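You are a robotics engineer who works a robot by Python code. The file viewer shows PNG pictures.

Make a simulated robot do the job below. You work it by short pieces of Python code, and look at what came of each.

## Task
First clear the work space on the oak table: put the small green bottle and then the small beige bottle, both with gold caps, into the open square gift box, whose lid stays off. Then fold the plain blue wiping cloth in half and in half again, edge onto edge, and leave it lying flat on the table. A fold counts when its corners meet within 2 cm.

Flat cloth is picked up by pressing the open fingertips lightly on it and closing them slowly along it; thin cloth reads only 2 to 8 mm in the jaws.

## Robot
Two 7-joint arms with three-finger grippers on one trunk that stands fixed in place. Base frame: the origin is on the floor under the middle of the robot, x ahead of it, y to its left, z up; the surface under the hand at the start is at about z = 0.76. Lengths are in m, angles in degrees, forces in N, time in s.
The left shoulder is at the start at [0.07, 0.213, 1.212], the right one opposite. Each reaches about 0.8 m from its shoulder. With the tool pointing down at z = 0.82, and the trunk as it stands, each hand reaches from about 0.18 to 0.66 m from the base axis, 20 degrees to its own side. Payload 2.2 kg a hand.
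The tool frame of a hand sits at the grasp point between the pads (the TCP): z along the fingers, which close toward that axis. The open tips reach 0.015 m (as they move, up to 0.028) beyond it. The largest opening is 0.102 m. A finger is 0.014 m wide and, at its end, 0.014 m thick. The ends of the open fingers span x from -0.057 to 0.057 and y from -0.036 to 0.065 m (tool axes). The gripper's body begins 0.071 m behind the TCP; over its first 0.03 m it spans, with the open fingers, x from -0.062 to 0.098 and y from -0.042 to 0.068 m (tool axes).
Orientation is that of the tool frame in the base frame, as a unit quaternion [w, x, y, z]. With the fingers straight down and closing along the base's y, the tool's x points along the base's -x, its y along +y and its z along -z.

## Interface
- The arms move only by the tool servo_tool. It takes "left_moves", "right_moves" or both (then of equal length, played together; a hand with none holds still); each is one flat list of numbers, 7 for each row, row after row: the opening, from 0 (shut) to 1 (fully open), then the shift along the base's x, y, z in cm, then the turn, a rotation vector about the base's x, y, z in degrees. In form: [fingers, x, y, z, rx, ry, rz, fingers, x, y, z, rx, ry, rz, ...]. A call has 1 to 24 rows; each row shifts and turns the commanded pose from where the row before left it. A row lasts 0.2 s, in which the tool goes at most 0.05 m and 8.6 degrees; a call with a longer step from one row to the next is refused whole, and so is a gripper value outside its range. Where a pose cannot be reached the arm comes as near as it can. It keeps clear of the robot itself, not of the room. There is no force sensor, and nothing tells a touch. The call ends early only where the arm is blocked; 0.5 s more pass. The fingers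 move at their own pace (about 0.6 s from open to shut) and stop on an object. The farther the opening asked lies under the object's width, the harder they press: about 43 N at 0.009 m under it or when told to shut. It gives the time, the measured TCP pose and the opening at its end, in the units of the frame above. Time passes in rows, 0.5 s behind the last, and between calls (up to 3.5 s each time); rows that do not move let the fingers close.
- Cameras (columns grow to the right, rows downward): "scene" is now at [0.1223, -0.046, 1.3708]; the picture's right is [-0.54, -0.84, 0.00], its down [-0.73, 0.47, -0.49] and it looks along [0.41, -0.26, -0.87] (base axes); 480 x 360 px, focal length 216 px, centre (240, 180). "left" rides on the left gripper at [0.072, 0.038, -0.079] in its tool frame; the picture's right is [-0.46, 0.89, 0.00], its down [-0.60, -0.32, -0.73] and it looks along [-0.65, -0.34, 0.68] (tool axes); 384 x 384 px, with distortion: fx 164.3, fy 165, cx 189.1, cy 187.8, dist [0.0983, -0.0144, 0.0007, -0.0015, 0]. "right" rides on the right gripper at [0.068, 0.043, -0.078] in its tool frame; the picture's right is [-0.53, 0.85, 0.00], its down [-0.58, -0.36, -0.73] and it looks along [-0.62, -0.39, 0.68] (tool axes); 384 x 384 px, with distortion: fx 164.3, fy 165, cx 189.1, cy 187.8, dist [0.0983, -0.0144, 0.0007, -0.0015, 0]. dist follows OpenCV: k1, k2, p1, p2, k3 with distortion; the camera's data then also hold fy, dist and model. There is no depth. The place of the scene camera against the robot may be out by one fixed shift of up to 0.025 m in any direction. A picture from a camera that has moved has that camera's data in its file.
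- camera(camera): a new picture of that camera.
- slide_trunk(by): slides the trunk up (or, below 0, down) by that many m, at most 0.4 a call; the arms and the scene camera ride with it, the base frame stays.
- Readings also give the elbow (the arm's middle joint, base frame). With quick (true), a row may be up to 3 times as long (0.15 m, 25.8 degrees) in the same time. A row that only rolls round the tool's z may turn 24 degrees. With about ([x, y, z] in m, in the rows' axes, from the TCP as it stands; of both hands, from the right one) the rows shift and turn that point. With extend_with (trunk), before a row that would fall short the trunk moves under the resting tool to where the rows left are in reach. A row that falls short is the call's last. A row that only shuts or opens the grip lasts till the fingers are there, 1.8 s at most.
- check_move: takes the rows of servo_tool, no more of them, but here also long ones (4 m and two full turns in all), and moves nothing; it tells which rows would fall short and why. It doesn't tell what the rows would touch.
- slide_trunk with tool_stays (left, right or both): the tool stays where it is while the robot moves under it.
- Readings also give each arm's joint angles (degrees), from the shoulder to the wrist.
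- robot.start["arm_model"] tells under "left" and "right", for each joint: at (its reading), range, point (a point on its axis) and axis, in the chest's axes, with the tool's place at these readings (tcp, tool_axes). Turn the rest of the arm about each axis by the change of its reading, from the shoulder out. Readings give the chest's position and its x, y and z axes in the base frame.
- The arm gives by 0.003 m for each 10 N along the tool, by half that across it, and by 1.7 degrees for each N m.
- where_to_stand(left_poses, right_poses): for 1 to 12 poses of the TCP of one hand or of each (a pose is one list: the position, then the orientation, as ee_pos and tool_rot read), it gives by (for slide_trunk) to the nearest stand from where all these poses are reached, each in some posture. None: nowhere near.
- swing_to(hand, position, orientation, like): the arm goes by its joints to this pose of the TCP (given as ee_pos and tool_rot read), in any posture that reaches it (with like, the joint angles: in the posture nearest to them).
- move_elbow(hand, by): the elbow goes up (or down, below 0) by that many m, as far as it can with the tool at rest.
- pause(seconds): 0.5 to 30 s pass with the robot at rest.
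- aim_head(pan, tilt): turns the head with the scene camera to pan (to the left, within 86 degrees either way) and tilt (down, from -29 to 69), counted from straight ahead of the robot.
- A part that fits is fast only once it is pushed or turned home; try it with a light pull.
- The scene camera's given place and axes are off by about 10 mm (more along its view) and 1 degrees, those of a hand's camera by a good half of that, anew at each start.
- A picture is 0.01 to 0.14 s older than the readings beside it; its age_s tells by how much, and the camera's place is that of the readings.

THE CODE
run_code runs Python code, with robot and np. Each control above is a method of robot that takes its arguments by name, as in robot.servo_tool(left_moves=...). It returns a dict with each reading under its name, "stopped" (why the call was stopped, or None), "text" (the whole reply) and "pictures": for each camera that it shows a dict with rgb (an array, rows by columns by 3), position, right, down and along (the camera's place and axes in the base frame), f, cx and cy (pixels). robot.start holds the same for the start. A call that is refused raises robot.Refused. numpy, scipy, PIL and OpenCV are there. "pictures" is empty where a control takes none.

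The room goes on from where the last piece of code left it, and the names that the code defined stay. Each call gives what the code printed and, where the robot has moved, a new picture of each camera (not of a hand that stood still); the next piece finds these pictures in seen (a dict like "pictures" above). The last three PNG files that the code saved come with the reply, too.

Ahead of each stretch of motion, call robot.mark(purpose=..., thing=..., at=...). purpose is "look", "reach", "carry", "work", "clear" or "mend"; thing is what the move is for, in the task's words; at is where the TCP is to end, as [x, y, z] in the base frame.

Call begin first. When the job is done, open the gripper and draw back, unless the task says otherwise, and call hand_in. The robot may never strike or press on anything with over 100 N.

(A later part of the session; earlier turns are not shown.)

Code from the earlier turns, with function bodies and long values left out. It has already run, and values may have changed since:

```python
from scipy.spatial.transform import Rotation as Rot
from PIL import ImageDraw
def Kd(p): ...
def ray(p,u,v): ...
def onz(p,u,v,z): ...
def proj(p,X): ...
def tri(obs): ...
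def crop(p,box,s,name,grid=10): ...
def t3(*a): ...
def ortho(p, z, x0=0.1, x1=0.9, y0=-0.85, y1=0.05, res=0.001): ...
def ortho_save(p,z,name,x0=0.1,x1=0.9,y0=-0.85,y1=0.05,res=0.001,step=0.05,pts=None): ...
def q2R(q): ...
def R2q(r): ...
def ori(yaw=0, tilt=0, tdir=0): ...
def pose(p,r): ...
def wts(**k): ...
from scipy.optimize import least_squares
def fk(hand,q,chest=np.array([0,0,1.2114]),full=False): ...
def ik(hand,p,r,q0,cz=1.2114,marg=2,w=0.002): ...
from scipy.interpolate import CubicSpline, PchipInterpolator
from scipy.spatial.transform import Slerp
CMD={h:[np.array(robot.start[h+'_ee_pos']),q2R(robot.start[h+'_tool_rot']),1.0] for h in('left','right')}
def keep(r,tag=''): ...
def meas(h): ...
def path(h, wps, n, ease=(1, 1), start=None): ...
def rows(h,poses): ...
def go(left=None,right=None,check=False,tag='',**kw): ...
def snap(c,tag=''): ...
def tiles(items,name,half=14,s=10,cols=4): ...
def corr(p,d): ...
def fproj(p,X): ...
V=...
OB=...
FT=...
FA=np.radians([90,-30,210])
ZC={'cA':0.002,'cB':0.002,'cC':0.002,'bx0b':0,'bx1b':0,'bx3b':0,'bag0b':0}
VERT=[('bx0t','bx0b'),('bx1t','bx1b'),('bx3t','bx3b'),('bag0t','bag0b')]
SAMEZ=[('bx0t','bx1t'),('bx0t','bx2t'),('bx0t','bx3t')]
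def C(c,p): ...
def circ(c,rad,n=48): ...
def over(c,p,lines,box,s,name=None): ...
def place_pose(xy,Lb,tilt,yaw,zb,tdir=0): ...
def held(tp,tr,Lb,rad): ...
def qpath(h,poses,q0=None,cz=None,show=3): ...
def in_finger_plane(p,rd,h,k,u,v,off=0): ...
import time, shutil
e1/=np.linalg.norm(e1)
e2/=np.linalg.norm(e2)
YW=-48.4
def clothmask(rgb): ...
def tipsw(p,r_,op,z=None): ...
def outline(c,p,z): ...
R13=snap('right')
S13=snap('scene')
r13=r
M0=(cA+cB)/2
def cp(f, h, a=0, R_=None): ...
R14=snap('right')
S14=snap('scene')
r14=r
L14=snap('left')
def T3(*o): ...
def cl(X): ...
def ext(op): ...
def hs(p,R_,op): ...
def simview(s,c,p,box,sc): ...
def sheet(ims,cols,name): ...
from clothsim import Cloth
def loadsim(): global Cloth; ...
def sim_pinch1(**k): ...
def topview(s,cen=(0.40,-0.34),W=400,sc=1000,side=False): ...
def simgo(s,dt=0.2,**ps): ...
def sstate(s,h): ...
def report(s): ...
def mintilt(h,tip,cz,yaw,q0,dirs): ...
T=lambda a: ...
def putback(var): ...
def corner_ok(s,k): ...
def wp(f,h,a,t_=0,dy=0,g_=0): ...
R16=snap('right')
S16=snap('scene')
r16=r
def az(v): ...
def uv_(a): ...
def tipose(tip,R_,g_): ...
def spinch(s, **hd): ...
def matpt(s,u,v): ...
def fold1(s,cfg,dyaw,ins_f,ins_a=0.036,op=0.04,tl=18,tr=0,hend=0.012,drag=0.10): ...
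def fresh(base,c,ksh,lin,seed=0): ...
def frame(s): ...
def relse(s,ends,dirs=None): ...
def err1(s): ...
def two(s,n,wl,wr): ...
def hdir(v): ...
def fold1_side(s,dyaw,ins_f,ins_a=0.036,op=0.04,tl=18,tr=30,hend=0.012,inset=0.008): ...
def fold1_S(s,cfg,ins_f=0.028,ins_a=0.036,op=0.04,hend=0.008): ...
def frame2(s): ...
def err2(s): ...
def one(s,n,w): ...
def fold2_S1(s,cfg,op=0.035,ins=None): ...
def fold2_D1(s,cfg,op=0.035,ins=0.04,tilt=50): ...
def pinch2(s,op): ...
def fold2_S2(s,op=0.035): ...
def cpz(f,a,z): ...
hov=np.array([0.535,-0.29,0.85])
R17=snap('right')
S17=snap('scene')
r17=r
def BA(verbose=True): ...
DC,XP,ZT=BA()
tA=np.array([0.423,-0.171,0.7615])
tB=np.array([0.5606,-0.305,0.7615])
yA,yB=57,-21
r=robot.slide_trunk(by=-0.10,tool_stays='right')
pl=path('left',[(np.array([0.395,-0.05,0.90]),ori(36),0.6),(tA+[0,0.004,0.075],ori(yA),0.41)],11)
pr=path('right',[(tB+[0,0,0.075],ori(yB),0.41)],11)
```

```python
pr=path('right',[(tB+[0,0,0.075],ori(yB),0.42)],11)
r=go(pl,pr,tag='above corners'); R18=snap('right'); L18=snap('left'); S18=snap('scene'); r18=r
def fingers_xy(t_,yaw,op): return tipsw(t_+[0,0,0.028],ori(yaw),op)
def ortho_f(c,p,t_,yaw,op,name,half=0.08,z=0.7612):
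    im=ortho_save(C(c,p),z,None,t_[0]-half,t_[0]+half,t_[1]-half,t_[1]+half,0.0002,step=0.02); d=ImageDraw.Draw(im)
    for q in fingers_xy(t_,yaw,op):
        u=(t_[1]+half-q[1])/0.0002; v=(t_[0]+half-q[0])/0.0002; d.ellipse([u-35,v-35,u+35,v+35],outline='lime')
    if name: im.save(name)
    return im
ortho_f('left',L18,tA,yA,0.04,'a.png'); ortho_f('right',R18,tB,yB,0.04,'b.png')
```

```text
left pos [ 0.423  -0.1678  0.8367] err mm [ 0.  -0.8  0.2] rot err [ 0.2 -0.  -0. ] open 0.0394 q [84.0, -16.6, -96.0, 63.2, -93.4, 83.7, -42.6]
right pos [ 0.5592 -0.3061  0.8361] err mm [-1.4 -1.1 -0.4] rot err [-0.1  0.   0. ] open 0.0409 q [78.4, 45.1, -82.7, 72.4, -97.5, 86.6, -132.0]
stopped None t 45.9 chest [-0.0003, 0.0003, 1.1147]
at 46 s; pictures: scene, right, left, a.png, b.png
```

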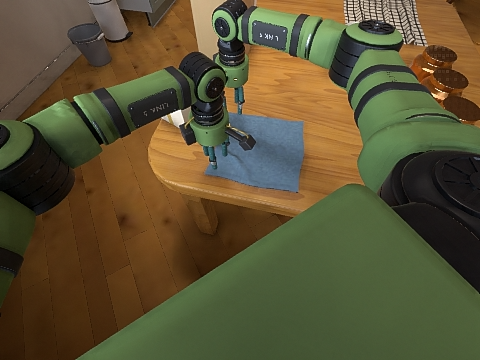

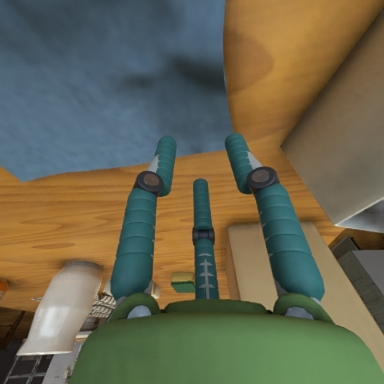

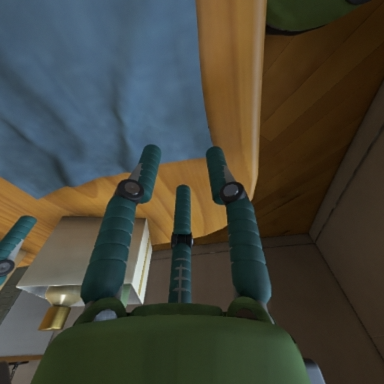

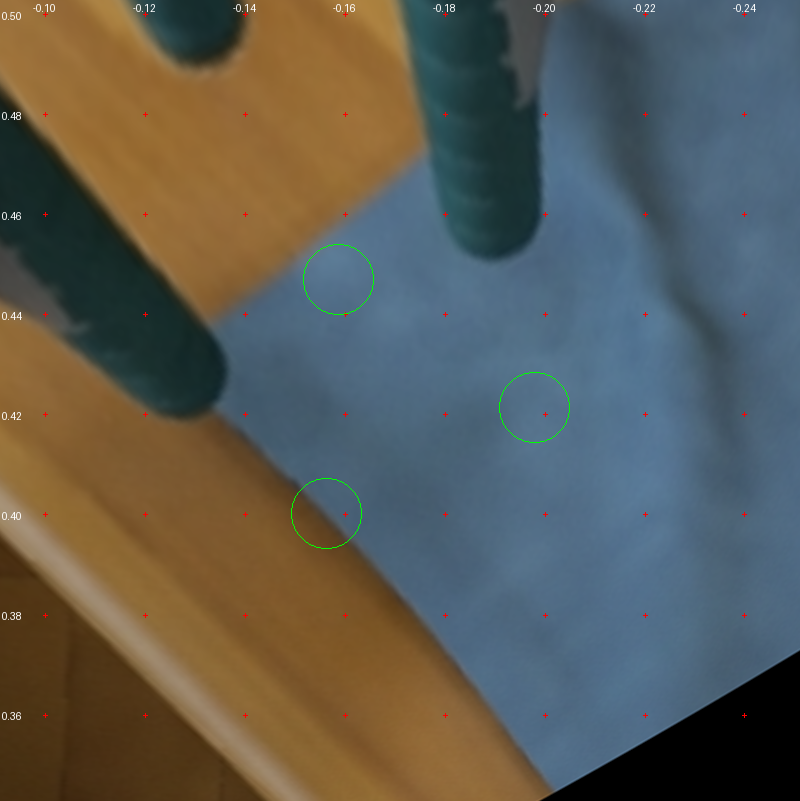

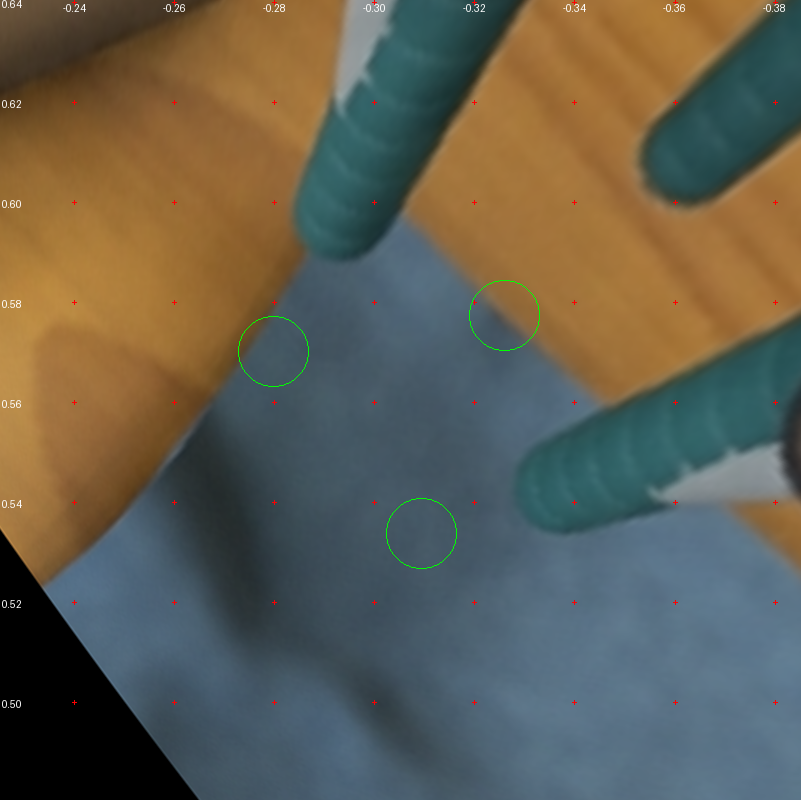

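```python
tA2=tA+[0.0045,-0.001,0]; tB2=tB+[-0.0045,0.0035,0]
def downrows(t_,yaw,g_,z=0.7862): return [(np.array([t_[0],t_[1],z+dz]),ori(yaw),g_) for dz in(0.034,0.016,0.005,0)]
robot.mark(purpose='reach',thing='blue wiping cloth',at=[tB2[0],tB2[1],0.788])
r=go(downrows(tA2,yA,0.41),downrows(tB2,yB,0.42),tag='touch corners'); R19=snap('right'); L19=snap('left'); r19=r
sheet([crop(L19,(90,70,280,230),4,'a.png',20),crop(R19,(110,60,300,220),4,'a.png',20)],2,'a.png')
```

```text
left pos [ 0.4276 -0.1728  0.7908] err mm [ 0.1 -0.8  4.6] rot err [-0.  -0.2  0.1] open 0.0394 q [78.9, -19.3, -99.5, 56.2, -95.8, 79.4, -46.0]
right pos [ 0.5545 -0.3018  0.7898] err mm [-1.6 -0.3  3.6] rot err [-0.2 -0.2 -0.1] open 0.0409 q [73.6, 43.8, -83.9, 70.8, -99.4, 81.1, -131.9]
stopped None t 47.1 chest [-0.0016, 0.0008, 1.1144]
at 47 s; pictures: scene, right, left, a.png
```

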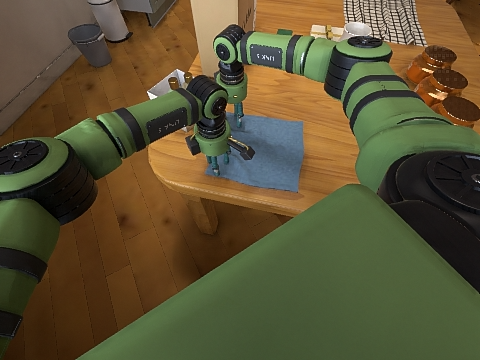

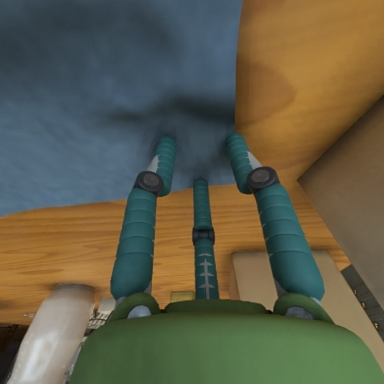

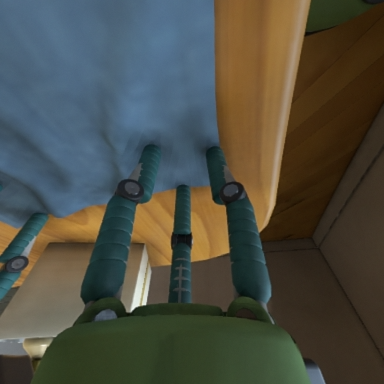

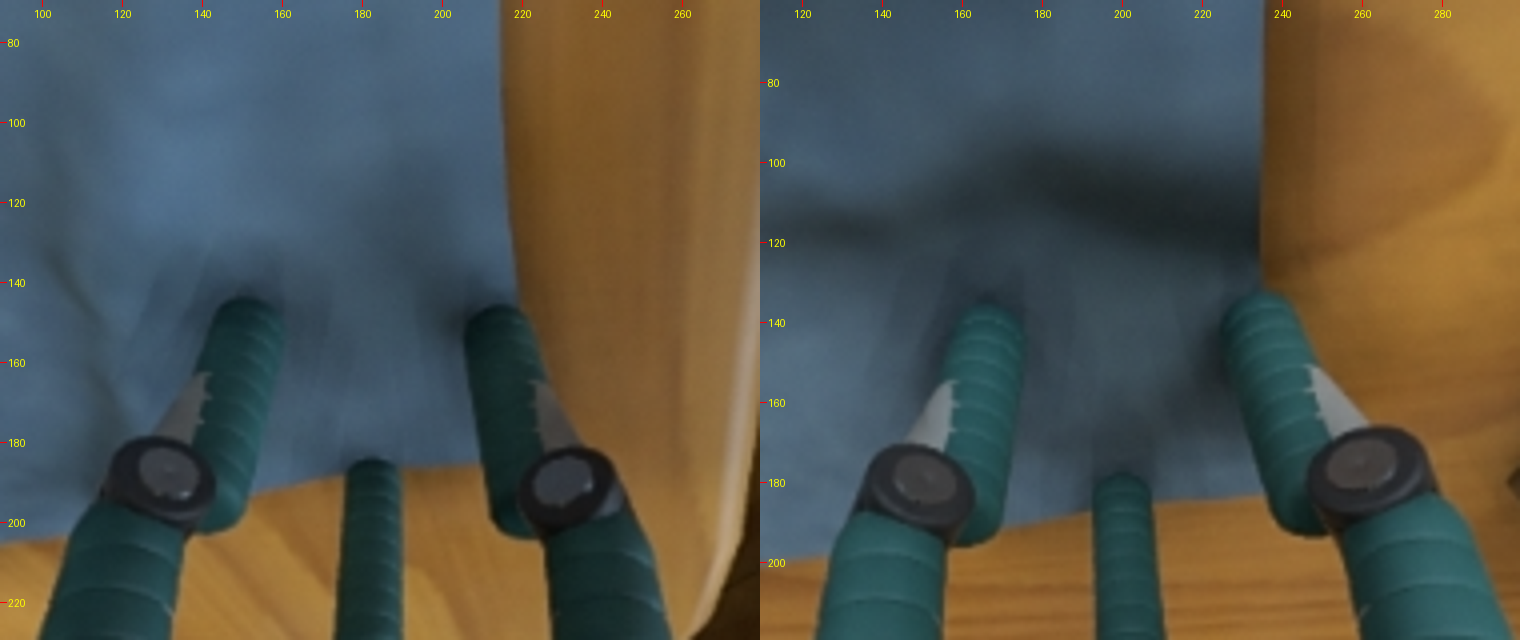

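```python
robot.mark(purpose='work',thing='blue wiping cloth',at=[tB2[0],tB2[1],0.788])
def closerows(h,n=7,dz=0.0008): 
    p,R_,g_=CMD[h]; return [(p+[0,0,dz*min(1,(k+1)/3)],R_,g_*(1-(k+1)/n)) for k in range(n)]
r=go(closerows('left'),closerows('right'),tag='pinch corners'); R20=snap('right'); L20=snap('left'); S20=snap('scene'); r20=r
sheet([crop(L20,(90,70,280,230),4,'a.png',20),crop(R20,(110,60,300,220),4,'a.png',20)],2,'a.png')
```

```text
left pos [ 0.4276 -0.1736  0.7889] err mm [ 0.1 -1.6  1.9] rot err [-0.4 -0.2 -0. ] open 0.0061 q [78.8, -19.0, -99.4, 56.6, -95.8, 79.0, -45.9]
right pos [ 0.5551 -0.3004  0.7896] err mm [-1.   1.1  2.6] rot err [ 0.  -0.4  0.2] open 0.0066 q [73.6, 44.1, -83.9, 71.5, -99.6, 80.9, -131.7]
stopped None t 54.9 chest [-0.0011, 0.0004, 1.1141]
at 55 s; pictures: scene, right, left, a.png
```

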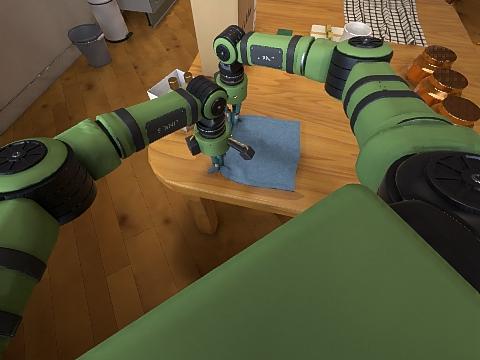

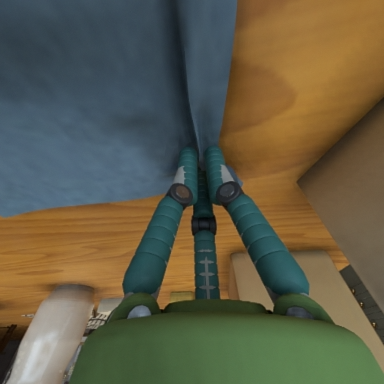

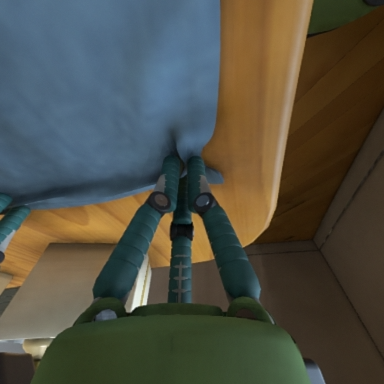

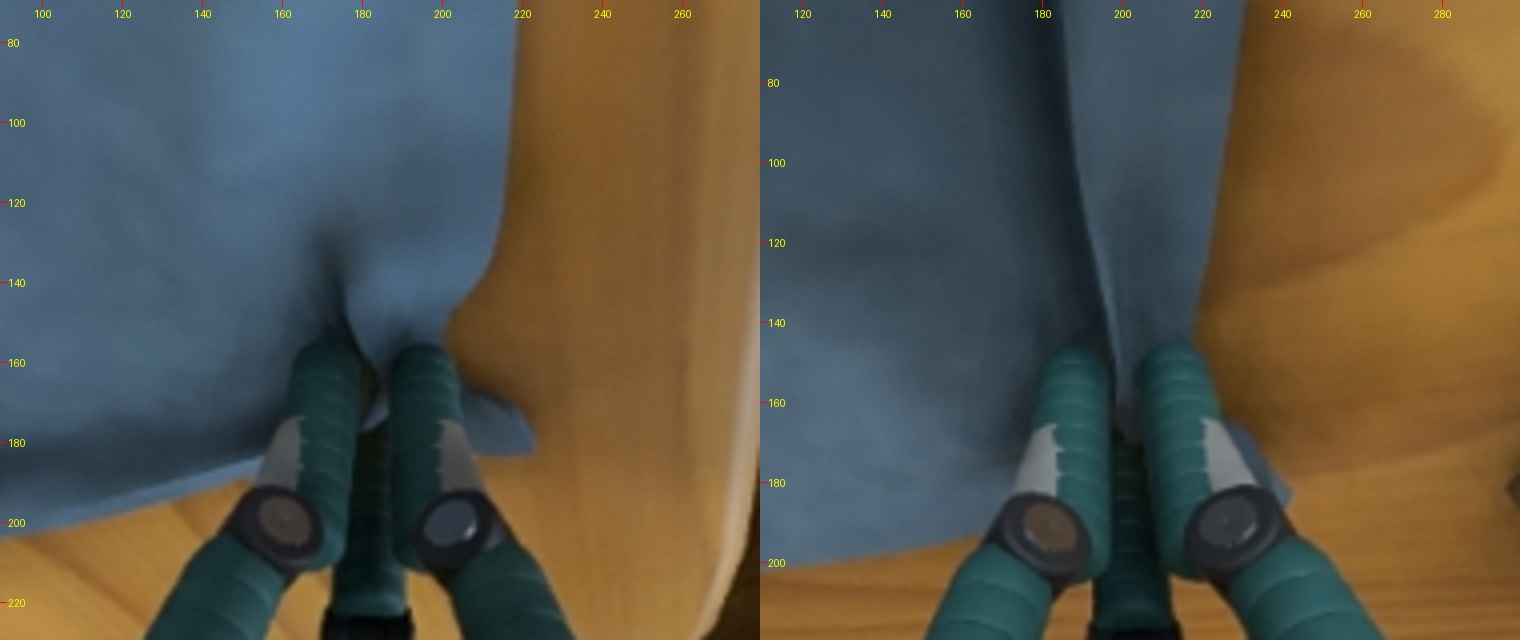

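```python
HW=0.089
def pair(mid,azim,h,tl=0,tdl=-60,w=HW,g_=0):
    a=uv_(azim); m=np.array([mid[0],mid[1],0.7615+h]); dy=azim+44.8
    return tipose(m-a*w,ori(yA+dy,tl,tdl),g_),tipose(m+a*w,ori(yB+dy),g_)
def both(ws,n,**k): return path('left',[w[0] for w in ws],n,**k),path('right',[w[1] for w in ws],n,**k)
m0=(CMD['left'][0]+CMD['right'][0])[:2]/2; print(m0)
W1=[pair(m0,-45,0.02),pair(m0+[0.001,-0.006],-49,0.055,2)]
W2=[pair((0.497,-0.27),-68,0.13,10),pair((0.505,-0.298),-90,0.23,19)]
W3=[pair((0.48,-0.298),-90,0.195,16),pair((0.42,-0.298),-90,0.135,12,-75),pair((0.355,-0.298),-90,0.072,10,-80)]
W4=[pair((0.395,-0.298),-90,0.082,10,-75),pair((0.445,-0.298),-90,0.05,13,-65),pair((0.473,-0.298),-90,0.008,16)]
pl,pr=both(W1+W2+W3+W4,24); go(pl,pr,check=True); qpath('left',pl); qpath('right',pr,show=6)
```

```text
[ 0.4918 -0.2368]
Traceback (most recent call last):
  File "code55", line 12, in <module>
    pl,pr=both(W1+W2+W3+W4,24); go(pl,pr,check=True); qpath('left',pl); qpath('right',pr,show=6)
          ~~~~^^^^^^^^^^^^^^^^
  File "code55", line 6, in both
    def both(ws,n,**k): return path('left',[w[0] for w in ws],n,**k),path('right',[w[1] for w in ws],n,**k)
                               ~~~~^^^^^^^^^^^^^^^^^^^^^^^^^^^^^^^^^
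  File "code6", line 25, in path
    P=PchipInterpolator(s,Ps)(t); Rr=Slerp(s,Rs)(t); G=np.interp(t,s,Gs)
                                     ~~~~~~~~~~~^^^
ValueError: Interpolation times must be within the range [0.0, 0.9999999999999999], both inclusive.
at 55 s; pictures: none, as the robot has not moved
```

```python
def path(h,wps,n,ease=(1,1),start=None,s=None):
    s0=start or CMD[h]
    Ps=np.array([s0[0]]+[w[0] for w in wps],float); Rs=Rot.concatenate([s0[1]]+[w[1] for w in wps]); Gs=np.array([s0[2]]+[w[2] for w in wps],float)
    if s is None:
        d=np.array([max(np.linalg.norm(Ps[i+1]-Ps[i]),(Rs[i+1]*Rs[i].inv()).magnitude()*0.33,1e-4) for i in range(len(Ps)-1)])
        s=np.r_[0,np.cumsum(d)]; s=s/s[-1]
    v=np.ones(n); k=min(2,n//3)
    for i in range(k):
        f=(i+1)/(k+1)
        if ease[0]: v[i]*=f
        if ease[1]: v[n-1-i]*=f
    t=np.clip(np.cumsum(v)/v.sum(),0,1)
    P=PchipInterpolator(s,Ps)(t); Rr=Slerp(s,Rs)(t); G=np.interp(t,s,Gs)
    return [(P[i],Rr[i],float(G[i])) for i in range(n)]
def both(ws,n,start=(None,None),**k):
    sl=start[0] or CMD['left']; sr=start[1] or CMD['right']
    Pm=np.array([(sl[0]+sr[0])/2]+[(w[0][0]+w[1][0])/2 for w in ws]); s=np.r_[0,np.cumsum(np.linalg.norm(np.diff(Pm,axis=0),axis=1)+1e-4)]; s/=s[-1]
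    return path('left',[w[0] for w in ws],n,s=s,start=sl,**k),path('right',[w[1] for w in ws],n,s=s,start=sr,**k)
def tipof(p): return p[0]+p[1].apply([0,0,0.028])
pl,pr=both(W1+W2+W3+W4,24); go(pl,pr,check=True); qpath('left',pl,show=2); qpath('right',pr,show=6)
print([round(np.linalg.norm(tipof(a)-tipof(b_)),3) for a,b_ in zip(pl,pr)])
```

```text
left_moves 24 max step 3.75 7.19
right_moves 24 max step 3.72 6.63
every row is in reach
0 [ 0.428 -0.173  0.796] [ 80. -19. -99.  57. -95.  80. -46.] 0.0 0.0 elbow [0.34 0.09 1.16]
2 [ 0.433 -0.175  0.842] [ 84. -17. -95.  61. -93.  82. -48.] 0.0 0.0 elbow [0.35 0.1  1.18]
4 [ 0.451 -0.18   0.894] [ 89. -14. -91.  65. -93.  82. -61.] 0.0 0.0 elbow [0.36 0.11 1.21]
6 [ 0.474 -0.188  0.952] [ 94. -14. -86.  62. -91.  82. -76.] 0.0 0.0 elbow [0.36 0.11 1.24]
8 [ 0.498 -0.199  1.012] [100. -16. -82.  54. -89.  83. -93.] 0.0 0.0 elbow [0.35 0.1  1.26]
10 [ 0.481 -0.202  0.989] [ 98. -15. -83.  60. -90.  82. -93.] 0.0 0.0 elbow [0.35 0.11 1.25]
12 [ 0.444 -0.203  0.949] [ 94. -14. -86.  68. -91.  81. -87.] 0.0 0.0 elbow [0.36 0.11 1.23]
14 [ 0.402 -0.204  0.908] [ 90. -13. -89.  75. -93.  79. -79.] 0.0 0.0 elbow [0.36 0.12 1.21]
16 [ 0.358 -0.204  0.864] [ 86. -14. -94.  83. -97.  77. -71.] 0.0 0.0 elbow [0.35 0.11 1.19]
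18 [ 0.393 -0.204  0.871] [ 87. -15. -93.  75. -95.  77. -78.] 0.0 0.0 elbow [0.35 0.11 1.19]
20 [ 0.439 -0.203  0.842] [ 84. -15. -95.  67. -98.  72. -85.] 0.0 0.0 elbow [0.35 0.11 1.18]
22 [ 0.465 -0.203  0.805] [  80.  -15.  -98.   61. -101.   66.  -90.] 0.0 0.0 elbow [0.35 0.11 1.16]
23 [ 0.469 -0.202  0.796] [  79.  -15.  -98.   60. -102.   65.  -90.] 0.0 0.0 elbow [0.35 0.11 1.15]
0 [ 0.556 -0.3    0.796] [  74.   44.  -84.   72.  -99.   82. -131.] 0.0 0.0 elbow [ 0.3  -0.4   1.15]
6 [ 0.524 -0.365  0.952] [  89.   56.  -78.   80.  -93.  101. -106.] 0.0 0.0 elbow [ 0.26 -0.45  1.21]
12 [ 0.446 -0.387  0.949] [ 87.  72. -77. 100. -89. 100. -86.] 0.0 0.0 elbow [ 0.19 -0.49  1.21]
18 [ 0.394 -0.387  0.871] [ 79.  82. -83. 113. -93.  87. -82.] 0.0 0.0 elbow [ 0.14 -0.51  1.2 ]
23 [ 0.473 -0.387  0.798] [ 73.  66. -87.  90. -97.  78. -89.] 0.0 0.0 elbow [ 0.21 -0.48  1.17]
[np.float64(0.18), np.float64(0.177), np.float64(0.178), np.float64(0.177), np.float64(0.178), np.float64(0.178), np.float64(0.178), np.float64(0.178), np.float64(0.179), np.float64(0.178), np.float64(0.178), np.float64(0.178), np.float64(0.178), np.float64(0.178), np.float64(0.178), np.float64(0.178), np.float64(0.178), np.float64(0.178), np.float64(0.178), np.float64(0.178), np.float64(0.178), np.float64(0.178), np.float64(0.178), np.float64(0.178)]
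at 55 s; pictures: scene
```

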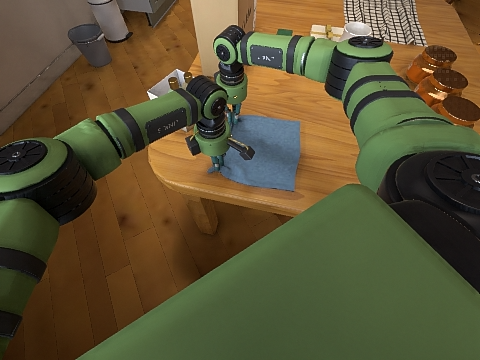

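```python
robot.mark(purpose='work',thing='blue wiping cloth',at=list(W2[-1][1][0]))
pl,pr=both(W1,4)
r=go(pl,pr,tag='lift corners'); R21=snap('right'); L21=snap('left'); S21=snap('scene'); r21=r
crop(S21,(170,80,330,210),7,'a.png')
```

```text
left pos [ 0.4347 -0.1745  0.8439] err mm [ 0.8  0.2 -0.6] rot err [ 0.1 -0.1  0.1] open 0.0062 q [84.9, -17.1, -95.2, 61.2, -93.1, 82.5, -48.4]
right pos [ 0.5511 -0.3098  0.844 ] err mm [-0.1  0.1 -0.5] rot err [ 0.2 -0.   0. ] open 0.0057 q [78.5, 47.5, -81.8, 75.8, -97.2, 87.7, -127.0]
stopped None t 56.4 chest [0.0007, 0.0003, 1.1141]
at 56 s; pictures: scene, right, left, a.png
```

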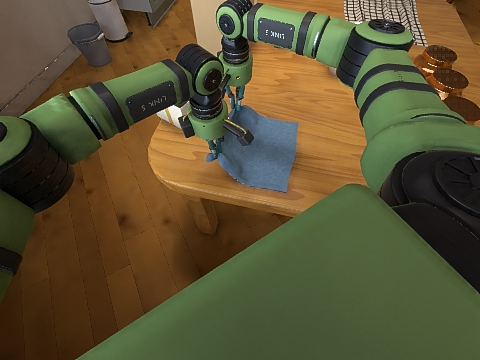

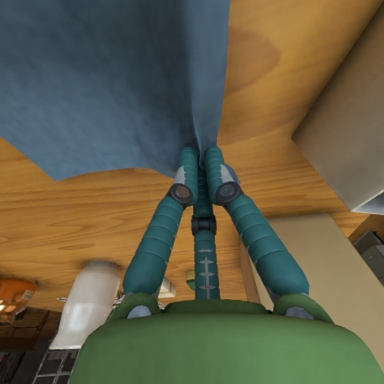

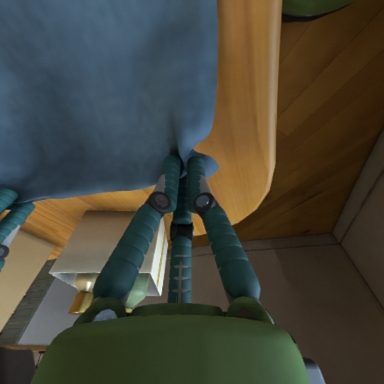

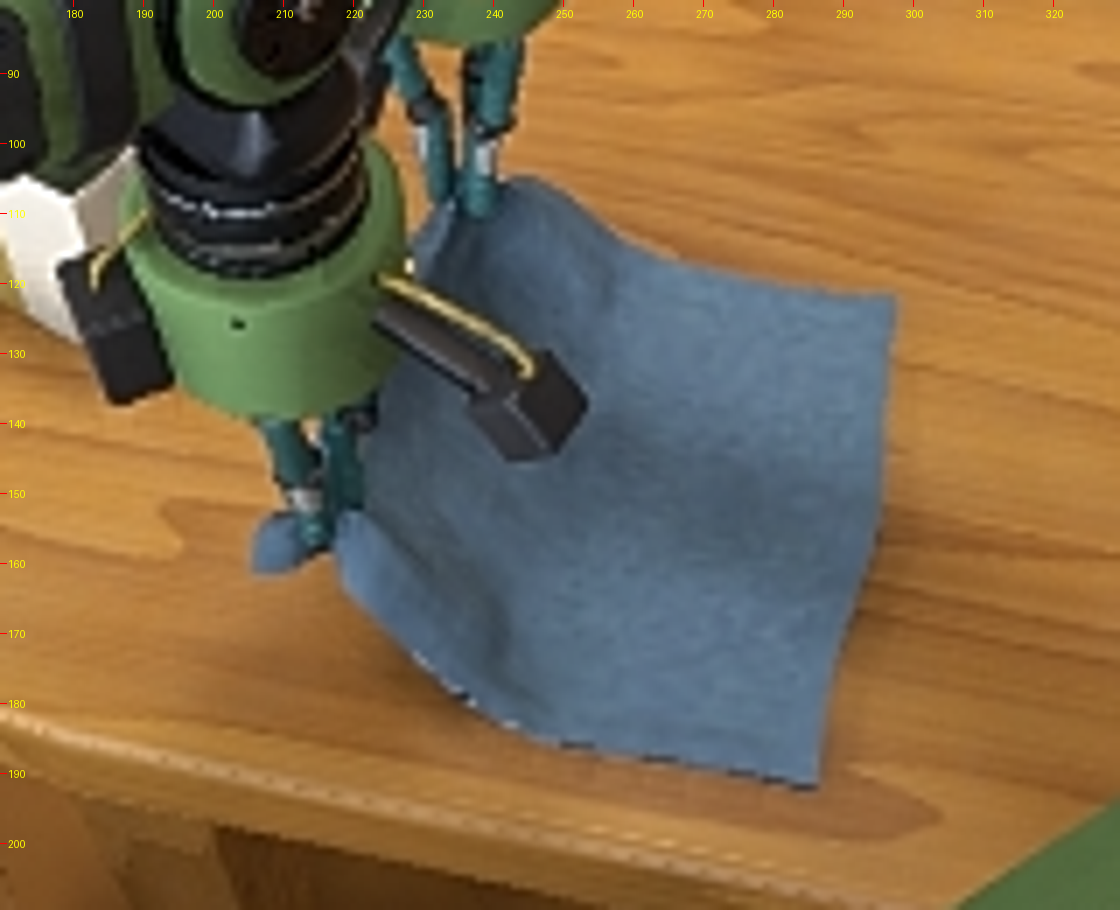

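```python
W2=[pair((0.497,-0.27),-68,0.13,8),pair((0.505,-0.298),-90,0.228,16)]
pl,pr=both(W2,10); go(pl,pr,check=True)
r=go(pl,pr,tag='hang'); R22=snap('right'); L22=snap('left'); S22=snap('scene'); r22=r
crop(S22,(140,40,330,210),6,'a.png')
```

```text
left_moves 10 max step 2.39 5.67
right_moves 10 max step 2.55 5.41
every row is in reach
left pos [ 0.5015 -0.2019  1.0171] err mm [0.4 0.4 0.7] rot err [-0.1  0.1  0. ] open 0.0062 q [100.5, -18.4, -81.7, 48.1, -87.9, 84.4, -100.7]
right pos [ 0.5046 -0.3884  1.0189] err mm [-0.4 -1.4  1.4] rot err [ 0.3 -0.   0. ] open 0.0058 q [94.5, 58.7, -73.9, 79.7, -91.1, 110.0, -92.6]
stopped None t 59.1 chest [0.0007, 0.0003, 1.1141]
at 59 s; pictures: scene, right, left, a.png
```

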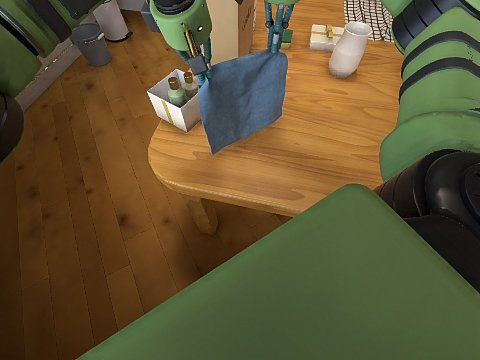

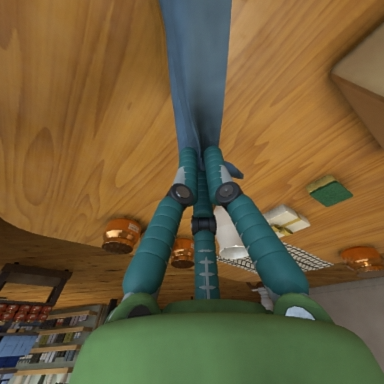

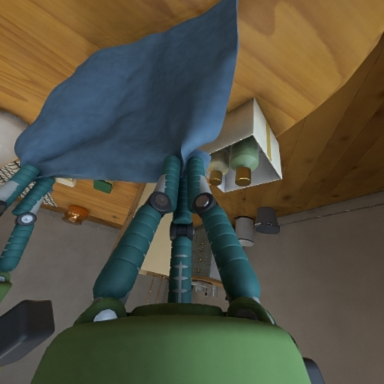

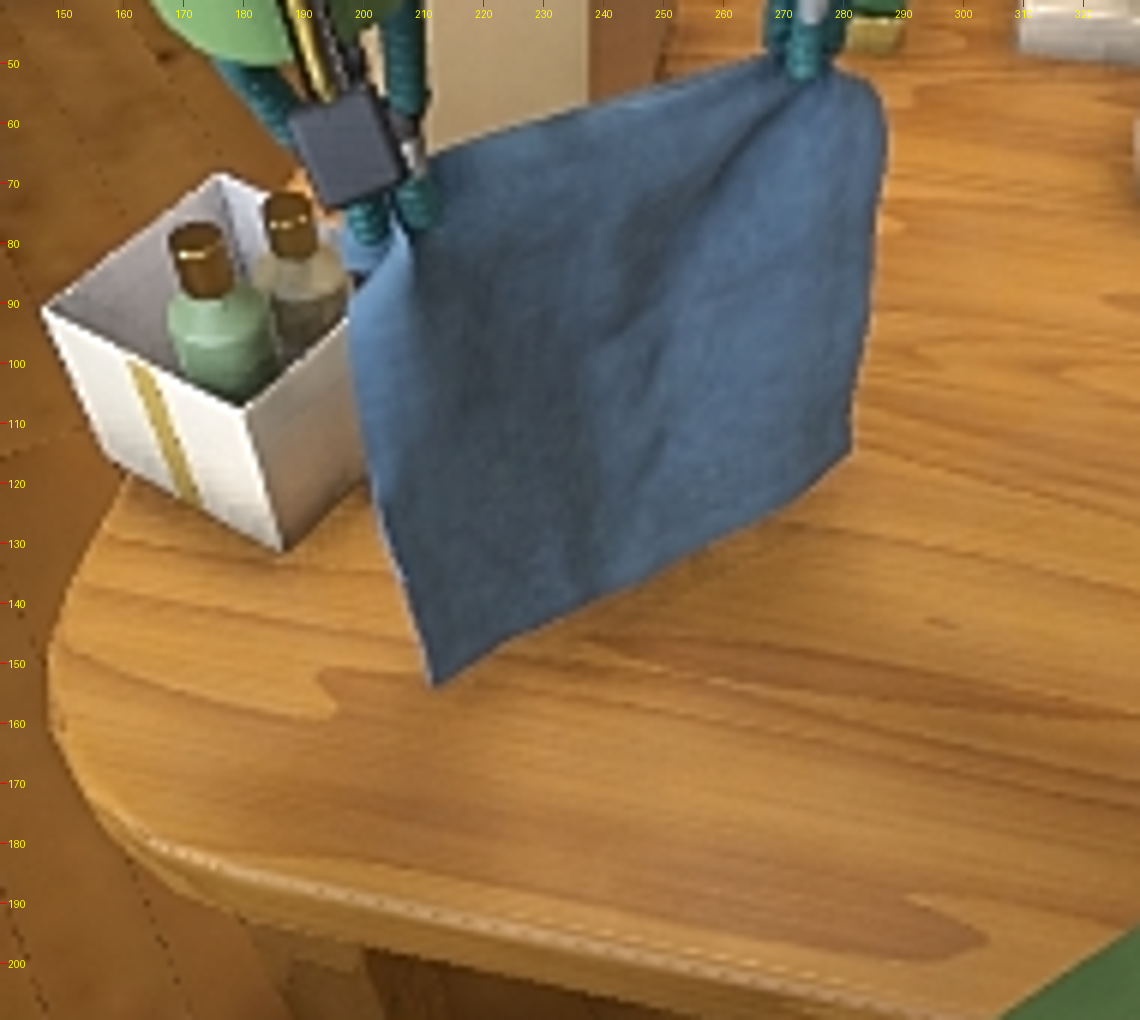

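```python
crop(L22,(0,0,260,200),5,'a.png')
print('D',T3(('scene',S22,211.3,154),('left',L22,238,-8)))
print('C',T3(('scene',S22,281.3,114.5),('left',L22,52,92)))
print(tipof(CMD['left']),tipof(CMD['right']))
```

```text
D (array([ 0.4628, -0.1731,  0.7773]), [0.0008, 0.0008])
C (array([ 0.4566, -0.4089,  0.8522]), [0.0288, 0.0288])
[ 0.505  -0.209   0.9895] [ 0.505  -0.387   0.9895]
at 59 s; pictures: a.png
```

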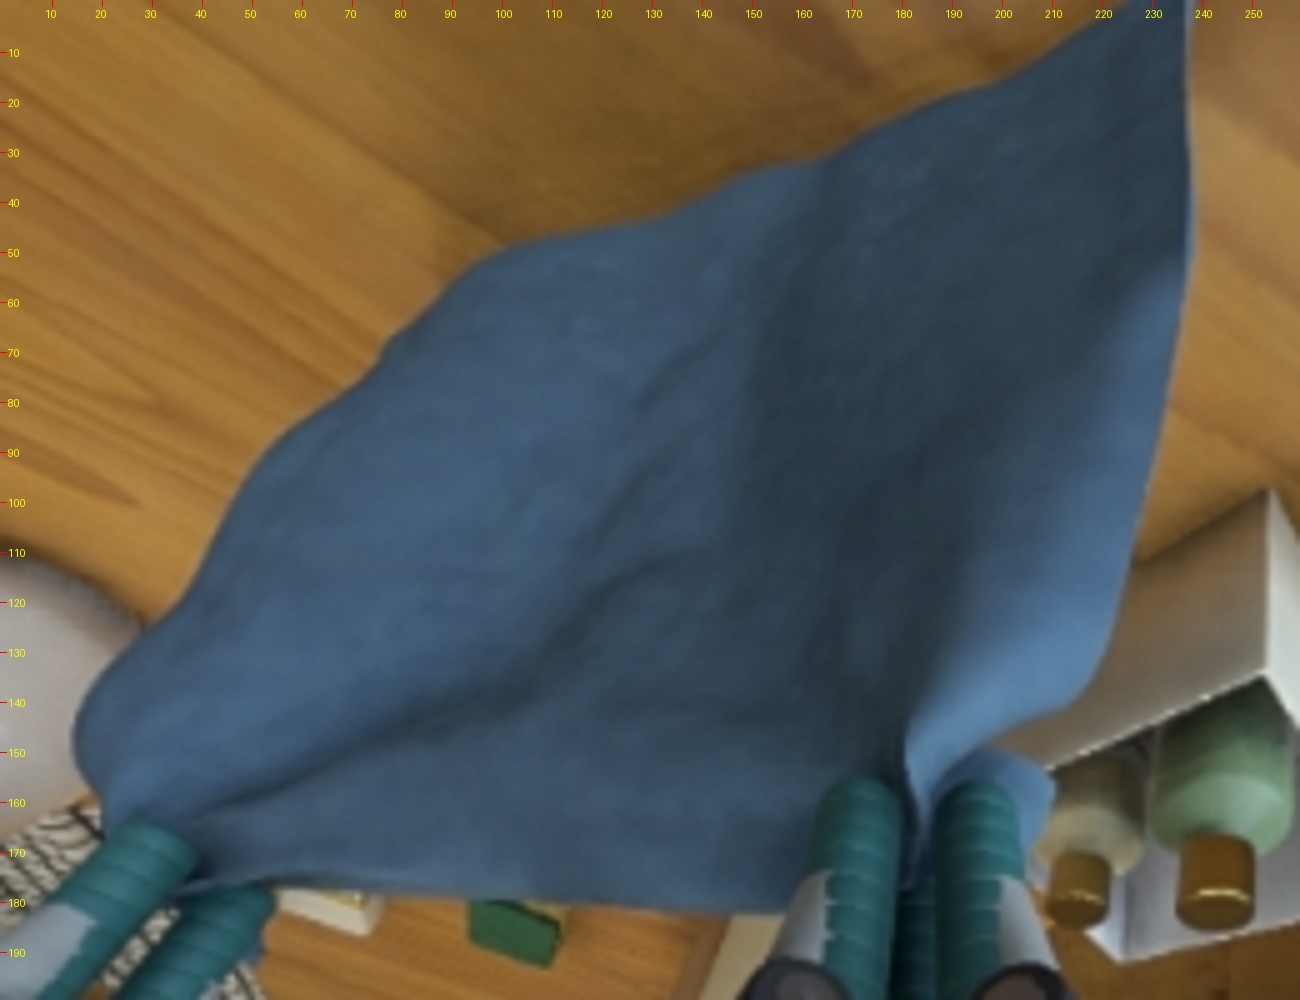

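```python
for uv in((77,68),(80,65),(95,52)): print(uv,T3(('scene',S22,281.3,114.5),('left',L22,*uv)))
# hem: intersect scene rays with the left camera's outline
hemL=[(77,68),(85,60),(95,52),(110,47),(132,43),(150,34),(165,31),(180,22),(200,15),(225,0)]
hemS=np.array([(211.3,154),(222,146.7),(235,140.5),(247,135.7),(260,128.5),(272,122),(281.3,114.5)])
hS=np.concatenate([np.linspace(hemS[i],hemS[i+1],15) for i in range(len(hemS)-1)])
for uv in hemL:
    c_=[T3(('scene',S22,*q),('left',L22,*uv)) for q in hS]; k=np.argmin([x[1][0] for x in c_]); print(uv,c_[k])
```

```text
(77, 68) (array([ 0.4745, -0.4337,  0.7878]), [0.0029, 0.0029])
(80, 65) (array([ 0.4745, -0.4323,  0.784 ]), [0.0007, 0.0007])
(95, 52) (array([ 0.4688, -0.414 ,  0.7806]), [0.0173, 0.0173])
(77, 68) (array([ 0.4745, -0.4337,  0.7878]), [0.0029, 0.0029])
(85, 60) (array([ 0.4697, -0.4133,  0.786 ]), [0.0006, 0.0006])
(95, 52) (array([ 0.4652, -0.3894,  0.7837]), [0.0001, 0.0001])
(110, 47) (array([ 0.4654, -0.3607,  0.7818]), [0.0004, 0.0004])
(132, 43) (array([ 0.471 , -0.3286,  0.7712]), [0.0006, 0.0006])
(150, 34) (array([ 0.4682, -0.2954,  0.773 ]), [0.0002, 0.0002])
(165, 31) (array([ 0.4706, -0.2722,  0.7727]), [0.0001, 0.0001])
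(180, 22) (array([ 0.4662, -0.2453,  0.7812]), [0.0004, 0.0004])
(200, 15) (array([ 0.4669, -0.2194,  0.7807]), [0.0004, 0.0004])
(225, 0) (array([ 0.4636, -0.1881,  0.7804]), [0.0, 0.0])
at 59 s; pictures: none, as the robot has not moved
```

```python
def sim_hang(c,ksh,lin,mu=0.5,seed=0):
    ctr=np.array([0.426,-0.308,0.76]); u_=uv_(-45); v_=uv_(-135)
    s=Cloth([ctr-0.13*u_-0.13*v_,ctr+0.13*u_-0.13*v_,ctr+0.13*u_+0.13*v_,ctr-0.13*u_+0.13*v_],0.760,N=21,c=c,ksh=ksh,mu=mu,muc=mu,seed=seed); s.lin=lin
    A_,B_=s.corners()[:2]; a=A_+uv_(-90)*0.045; b_=B_+uv_(180)*0.045; a[2]=b_[2]=0.7615
    spinch(s,left=(a,ori(yA),0.04,(0,1,2)),right=(b_,ori(yB),0.04,(0,1,2)))
    sb(s,W1+W2,10); s.run(1.0); return s
def sb(s,ws,n):
    pl,pr=both(ws,n,start=(sstate(s,'left'),sstate(s,'right'))); simgo(s,left=pl,right=pr)
t=time.time(); HG={}
for k in((0.013,0.15,0),(0.016,0.15,0),(0.014,0.15,1)):
    HG[k]=s=sim_hang(*k); print(k,s.x[s.I[::5,-1]].round(3).tolist(),round(time.time()-t))
sheet([simview(HG[k],'scene',S22,(180,40,310,170),3) for k in HG]+[crop(S22,(180,40,310,170),3,'a.png',0)],4,'a.png')
```

```text
(0.013, 0.15, 0) [[0.489, -0.167, 0.78], [0.487, -0.231, 0.778], [0.493, -0.296, 0.776], [0.489, -0.361, 0.777], [0.471, -0.424, 0.78]] 7
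(0.016, 0.15, 0) [[0.487, -0.166, 0.78], [0.487, -0.231, 0.778], [0.492, -0.296, 0.776], [0.489, -0.361, 0.777], [0.474, -0.424, 0.779]] 13
(0.014, 0.15, 1) [[0.487, -0.166, 0.78], [0.487, -0.231, 0.778], [0.493, -0.296, 0.776], [0.489, -0.361, 0.777], [0.472, -0.424, 0.78]] 20
at 59 s; pictures: a.png
```

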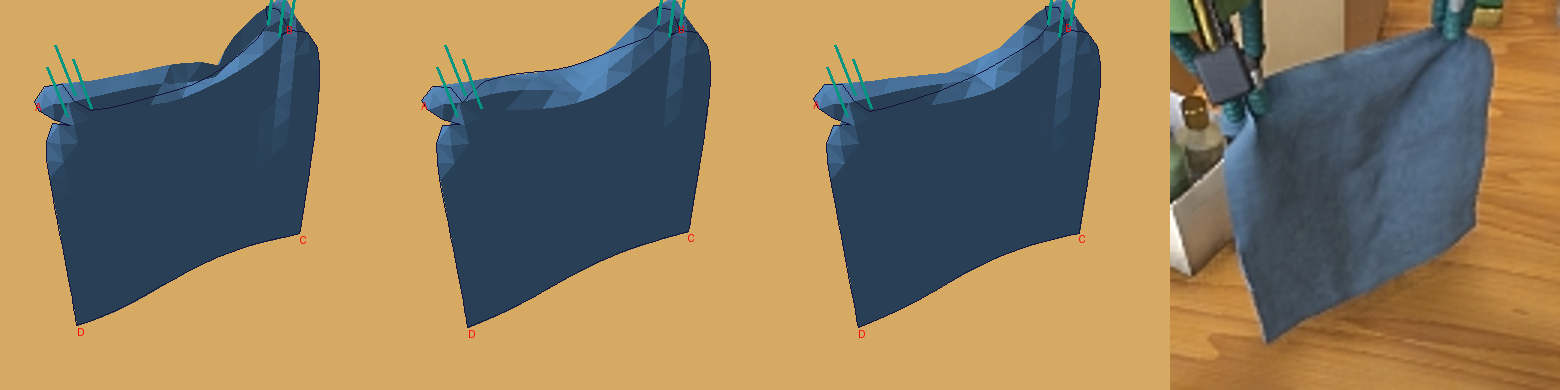

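```python
S23=snap('scene'); L23=snap('left')
print(np.abs(S23['rgb'].astype(int)-S22['rgb']).mean(),S23['age_s'])
sheet([crop(S22,(180,40,310,170),5,'a.png'),crop(S23,(180,40,310,170),5,'a.png'),crop(L23,(0,0,260,200),3,'a.png',20)],3,'b.png')
YM=-0.313
WL=[pair((0.522,-0.308),-90,0.222,21),pair((0.505,YM),-90,0.20,20),pair((0.46,YM),-90,0.172,16,-68),pair((0.40,YM),-90,0.125,13,-78),pair((0.345,YM),-90,0.075,12,-85)]
ims=[];t=time.time();LD={}
for k in HG:
    s=HG[k].copy(); sb(s,WL,11); s.run(0.2); LD[k]=s; ims+=[topview(s,(0.42,-0.31))]; print(k,s.x[s.I[::5,-1]].round(3).tolist(),'min x',s.x[s.x[:,2]<0.765,0].min(),round(time.time()-t))
sheet(ims,3,'a.png')
```

```text
1.3263425925925927 0.038
(0.013, 0.15, 0) [[0.477, -0.18, 0.76], [0.478, -0.245, 0.76], [0.478, -0.31, 0.76], [0.479, -0.375, 0.76], [0.479, -0.44, 0.76]] min x 0.38777777118380014 5
(0.016, 0.15, 0) [[0.476, -0.179, 0.76], [0.476, -0.244, 0.76], [0.477, -0.309, 0.76], [0.478, -0.374, 0.76], [0.48, -0.439, 0.76]] min x 0.3860997710430811 9
(0.014, 0.15, 1) [[0.501, -0.179, 0.76], [0.502, -0.244, 0.76], [0.502, -0.309, 0.76], [0.503, -0.374, 0.76], [0.503, -0.439, 0.76]] min x 0.3850453275741066 16
at 62 s; pictures: a.png
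```

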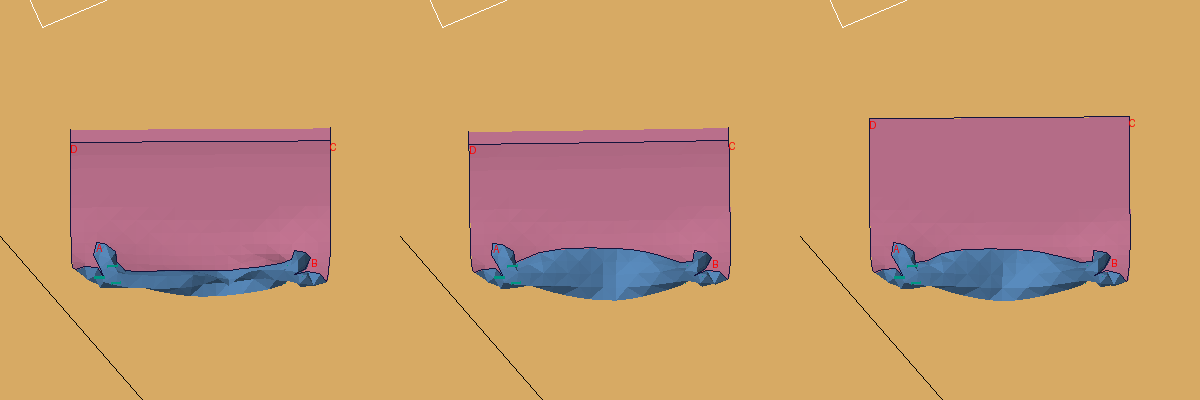

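```python
def pair(mid,azim,h,tl=0,tdl=-60,w=HW,g_=0,px=0):
    a=uv_(azim); m=np.array([mid[0],mid[1],0.7615+h]); dy=azim+44.8; Rx=Rot.from_rotvec([0,-np.radians(px),0])
    return tipose(m-a*w,Rx*ori(yA+dy,tl,tdl),g_),tipose(m+a*w,Rx*ori(yB+dy),g_)
YM=-0.318
def WLf(ex=0): return ([pair((0.532,YM),-90,0.228,19,-80,px=22+ex)],
  [pair((0.50,YM),-90,0.214,18,-82,px=20+ex),pair((0.46,YM),-90,0.190,17,-85,px=16+ex),pair((0.40,YM),-90,0.145,15,-88,px=10+ex),pair((0.355,YM),-90,0.105,14,-90,px=4+ex),pair((0.33,YM),-90,0.075,14,-90,px=ex)])
ims=[];t=time.time();LD={}
for k in HG:
  for ex,mu in((0,0.5),(-30,0.3)):
    s=HG[k].copy(); s.mu=mu; w0,w1=WLf(ex); sb(s,w0,4); s.run(0.6); hx=s.x[s.I[::10,-1],0].round(3); sb(s,w1,10); s.run(0.2); LD[k,ex]=s; ims+=[topview(s,(0.42,-0.31))]; print(k,ex,hx,s.x[s.I[::10,-1]].round(3).tolist(),'min x',s.x[s.x[:,2]<0.765,0].min().round(3),round(time.time()-t))
sheet(ims,3,'c.png')
w0,w1=WLf(); pl,pr=both(w0+w1,16); go(pl,pr,check=True); qpath('left',pl); qpath('right',pr,show=5);
```

```text
(0.013, 0.15, 0) 0 [0.509 0.522 0.497] [[0.488, -0.185, 0.76], [0.489, -0.315, 0.76], [0.49, -0.445, 0.76]] min x 0.372 7
(0.013, 0.15, 0) -30 [0.513 0.52  0.497] [[0.476, -0.185, 0.76], [0.477, -0.315, 0.76], [0.479, -0.445, 0.76]] min x 0.36 13
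(0.016, 0.15, 0) 0 [0.506 0.521 0.501] [[0.487, -0.185, 0.76], [0.488, -0.315, 0.76], [0.49, -0.445, 0.76]] min x 0.371 20
(0.016, 0.15, 0) -30 [0.511 0.518 0.501] [[0.475, -0.184, 0.76], [0.477, -0.314, 0.76], [0.479, -0.444, 0.76]] min x 0.36 27
(0.014, 0.15, 1) 0 [0.506 0.522 0.499] [[0.487, -0.185, 0.76], [0.488, -0.315, 0.76], [0.489, -0.445, 0.76]] min x 0.371 34
(0.014, 0.15, 1) -30 [0.512 0.519 0.499] [[0.476, -0.184, 0.76], [0.477, -0.314, 0.76], [0.479, -0.444, 0.76]] min x 0.36 41
left_moves 16 max step 2.38 8.92
right_moves 16 max step 2.42 10.87
every row is in reach
0 [ 0.51  -0.209  1.016] [ 101.  -18.  -83.   51.  -91.   81. -100.] 0.0 0.0 elbow [0.34 0.09 1.27]
3 [ 0.491 -0.22   1.001] [ 100.  -13.  -87.   70. -101.   73.  -86.] 0.0 0.0 elbow [0.35 0.12 1.26]
6 [ 0.442 -0.221  0.97 ] [ 98. -13. -88.  77. -99.  75. -79.] 0.0 0.0 elbow [0.35 0.12 1.25]
9 [ 0.396 -0.222  0.934] [ 94. -14. -90.  82. -98.  76. -73.] 0.0 0.0 elbow [0.36 0.11 1.23]
12 [ 0.354 -0.222  0.894] [ 89. -15. -92.  84. -97.  75. -69.] 0.0 0.0 elbow [0.35 0.11 1.21]
15 [ 0.33  -0.222  0.864] [ 85. -15. -94.  85. -97.  73. -67.] 0.0 0.0 elbow [0.35 0.11 1.19]
0 [ 0.512 -0.394  1.017] [ 94.  61. -73.  83. -93. 105. -93.] 0.0 0.0 elbow [ 0.24 -0.46  1.23]
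5 [ 0.458 -0.407  0.983] [ 87.  81. -73. 108. -94.  89. -87.] 0.0 0.0 elbow [ 0.14 -0.51  1.22]
10 [ 0.382 -0.407  0.922] [ 81.  91. -78. 120. -92.  86. -85.] 0.0 0.0 elbow [ 0.09 -0.52  1.21]
15 [ 0.33  -0.407  0.864] [ 76.  95. -84. 123. -94.  83. -85.] 0.0 0.0 elbow [ 0.08 -0.52  1.21]
at 62 s; pictures: scene, c.png
```

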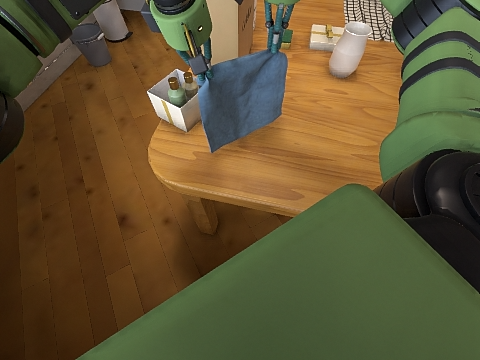

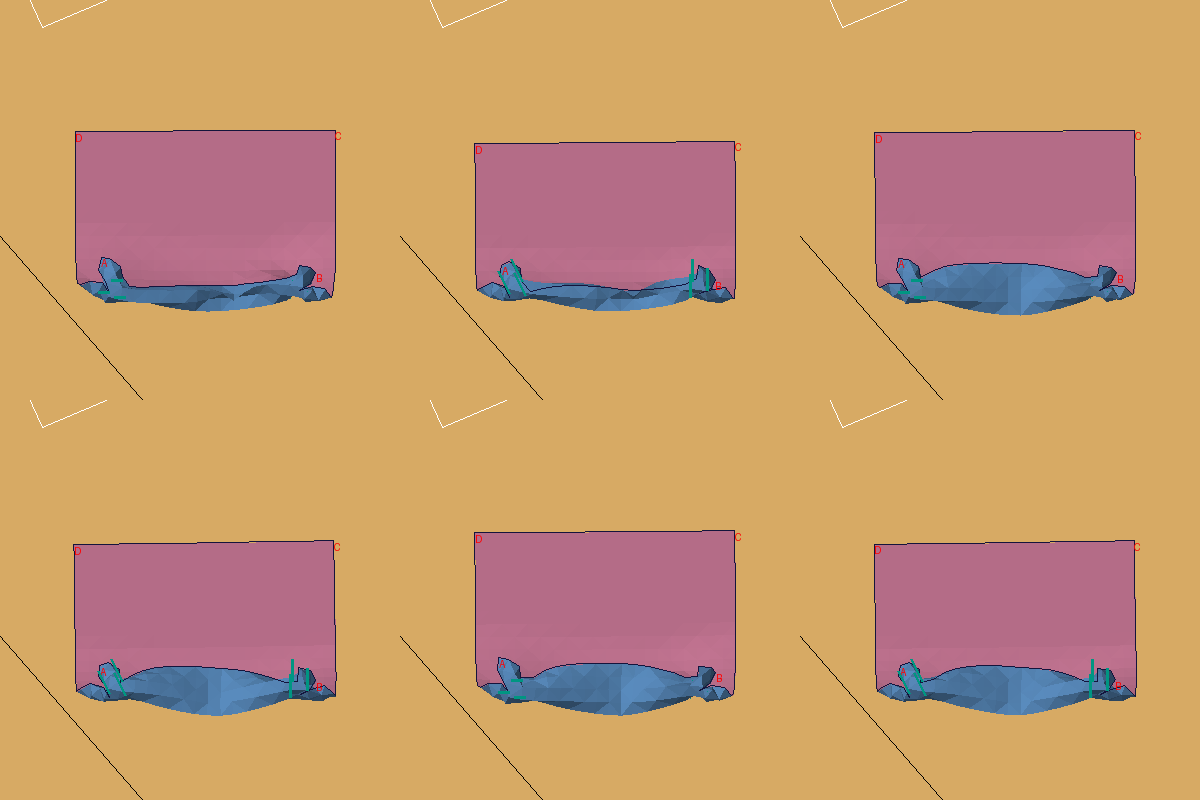

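```python
def pairL(mid,h,tl,tdl,w=HW,g_=0): return pair(mid,-90,h,tl,tdl,w,g_)
w0=[pairL((0.53,YM),0.228,26,-57)]
w1=[pairL((0.50,YM),0.215,22,-60),pairL((0.46,YM),0.191,18,-68),pairL((0.40,YM),0.146,15,-80),pairL((0.355,YM),0.106,13,-88),pairL((0.328,YM),0.076,13,-90)]
pl,pr=both(w0,4); pl2,pr2=both(w1,12,start=(pl[-1],pr[-1])); pl+=pl2; pr+=pr2
robot.mark(purpose='work',thing='blue wiping cloth',at=list(pr[-1][0]))
c_=go(pl,pr,check=True)
if 'every row' in c_['text']:
    r=go(pl,pr,tag='lay1'); R24=snap('right'); L24=snap('left'); S24=snap('scene'); r24=r
    crop(S24,(170,80,350,220),6,'a.png')
```

```text
left_moves 16 max step 2.5 3.35
right_moves 16 max step 2.58 0.0
every row is in reach
left pos [ 0.327  -0.2231  0.8638] err mm [-1.  -0.4 -1. ] rot err [-0.  -0.2 -0.1] open 0.0054 q [86.5, -15.9, -94.3, 84.9, -95.8, 73.6, -66.9]
right pos [ 0.3272 -0.4085  0.867 ] err mm [-0.8 -1.5  1.5] rot err [-0.1 -0.2  0.1] open 0.0058 q [73.0, 95.5, -80.4, 124.3, -93.0, 82.9, -84.8]
stopped None t 65.7 chest [0.0003, 0.0001, 1.1099]
at 66 s; pictures: scene, right, left, a.png
```

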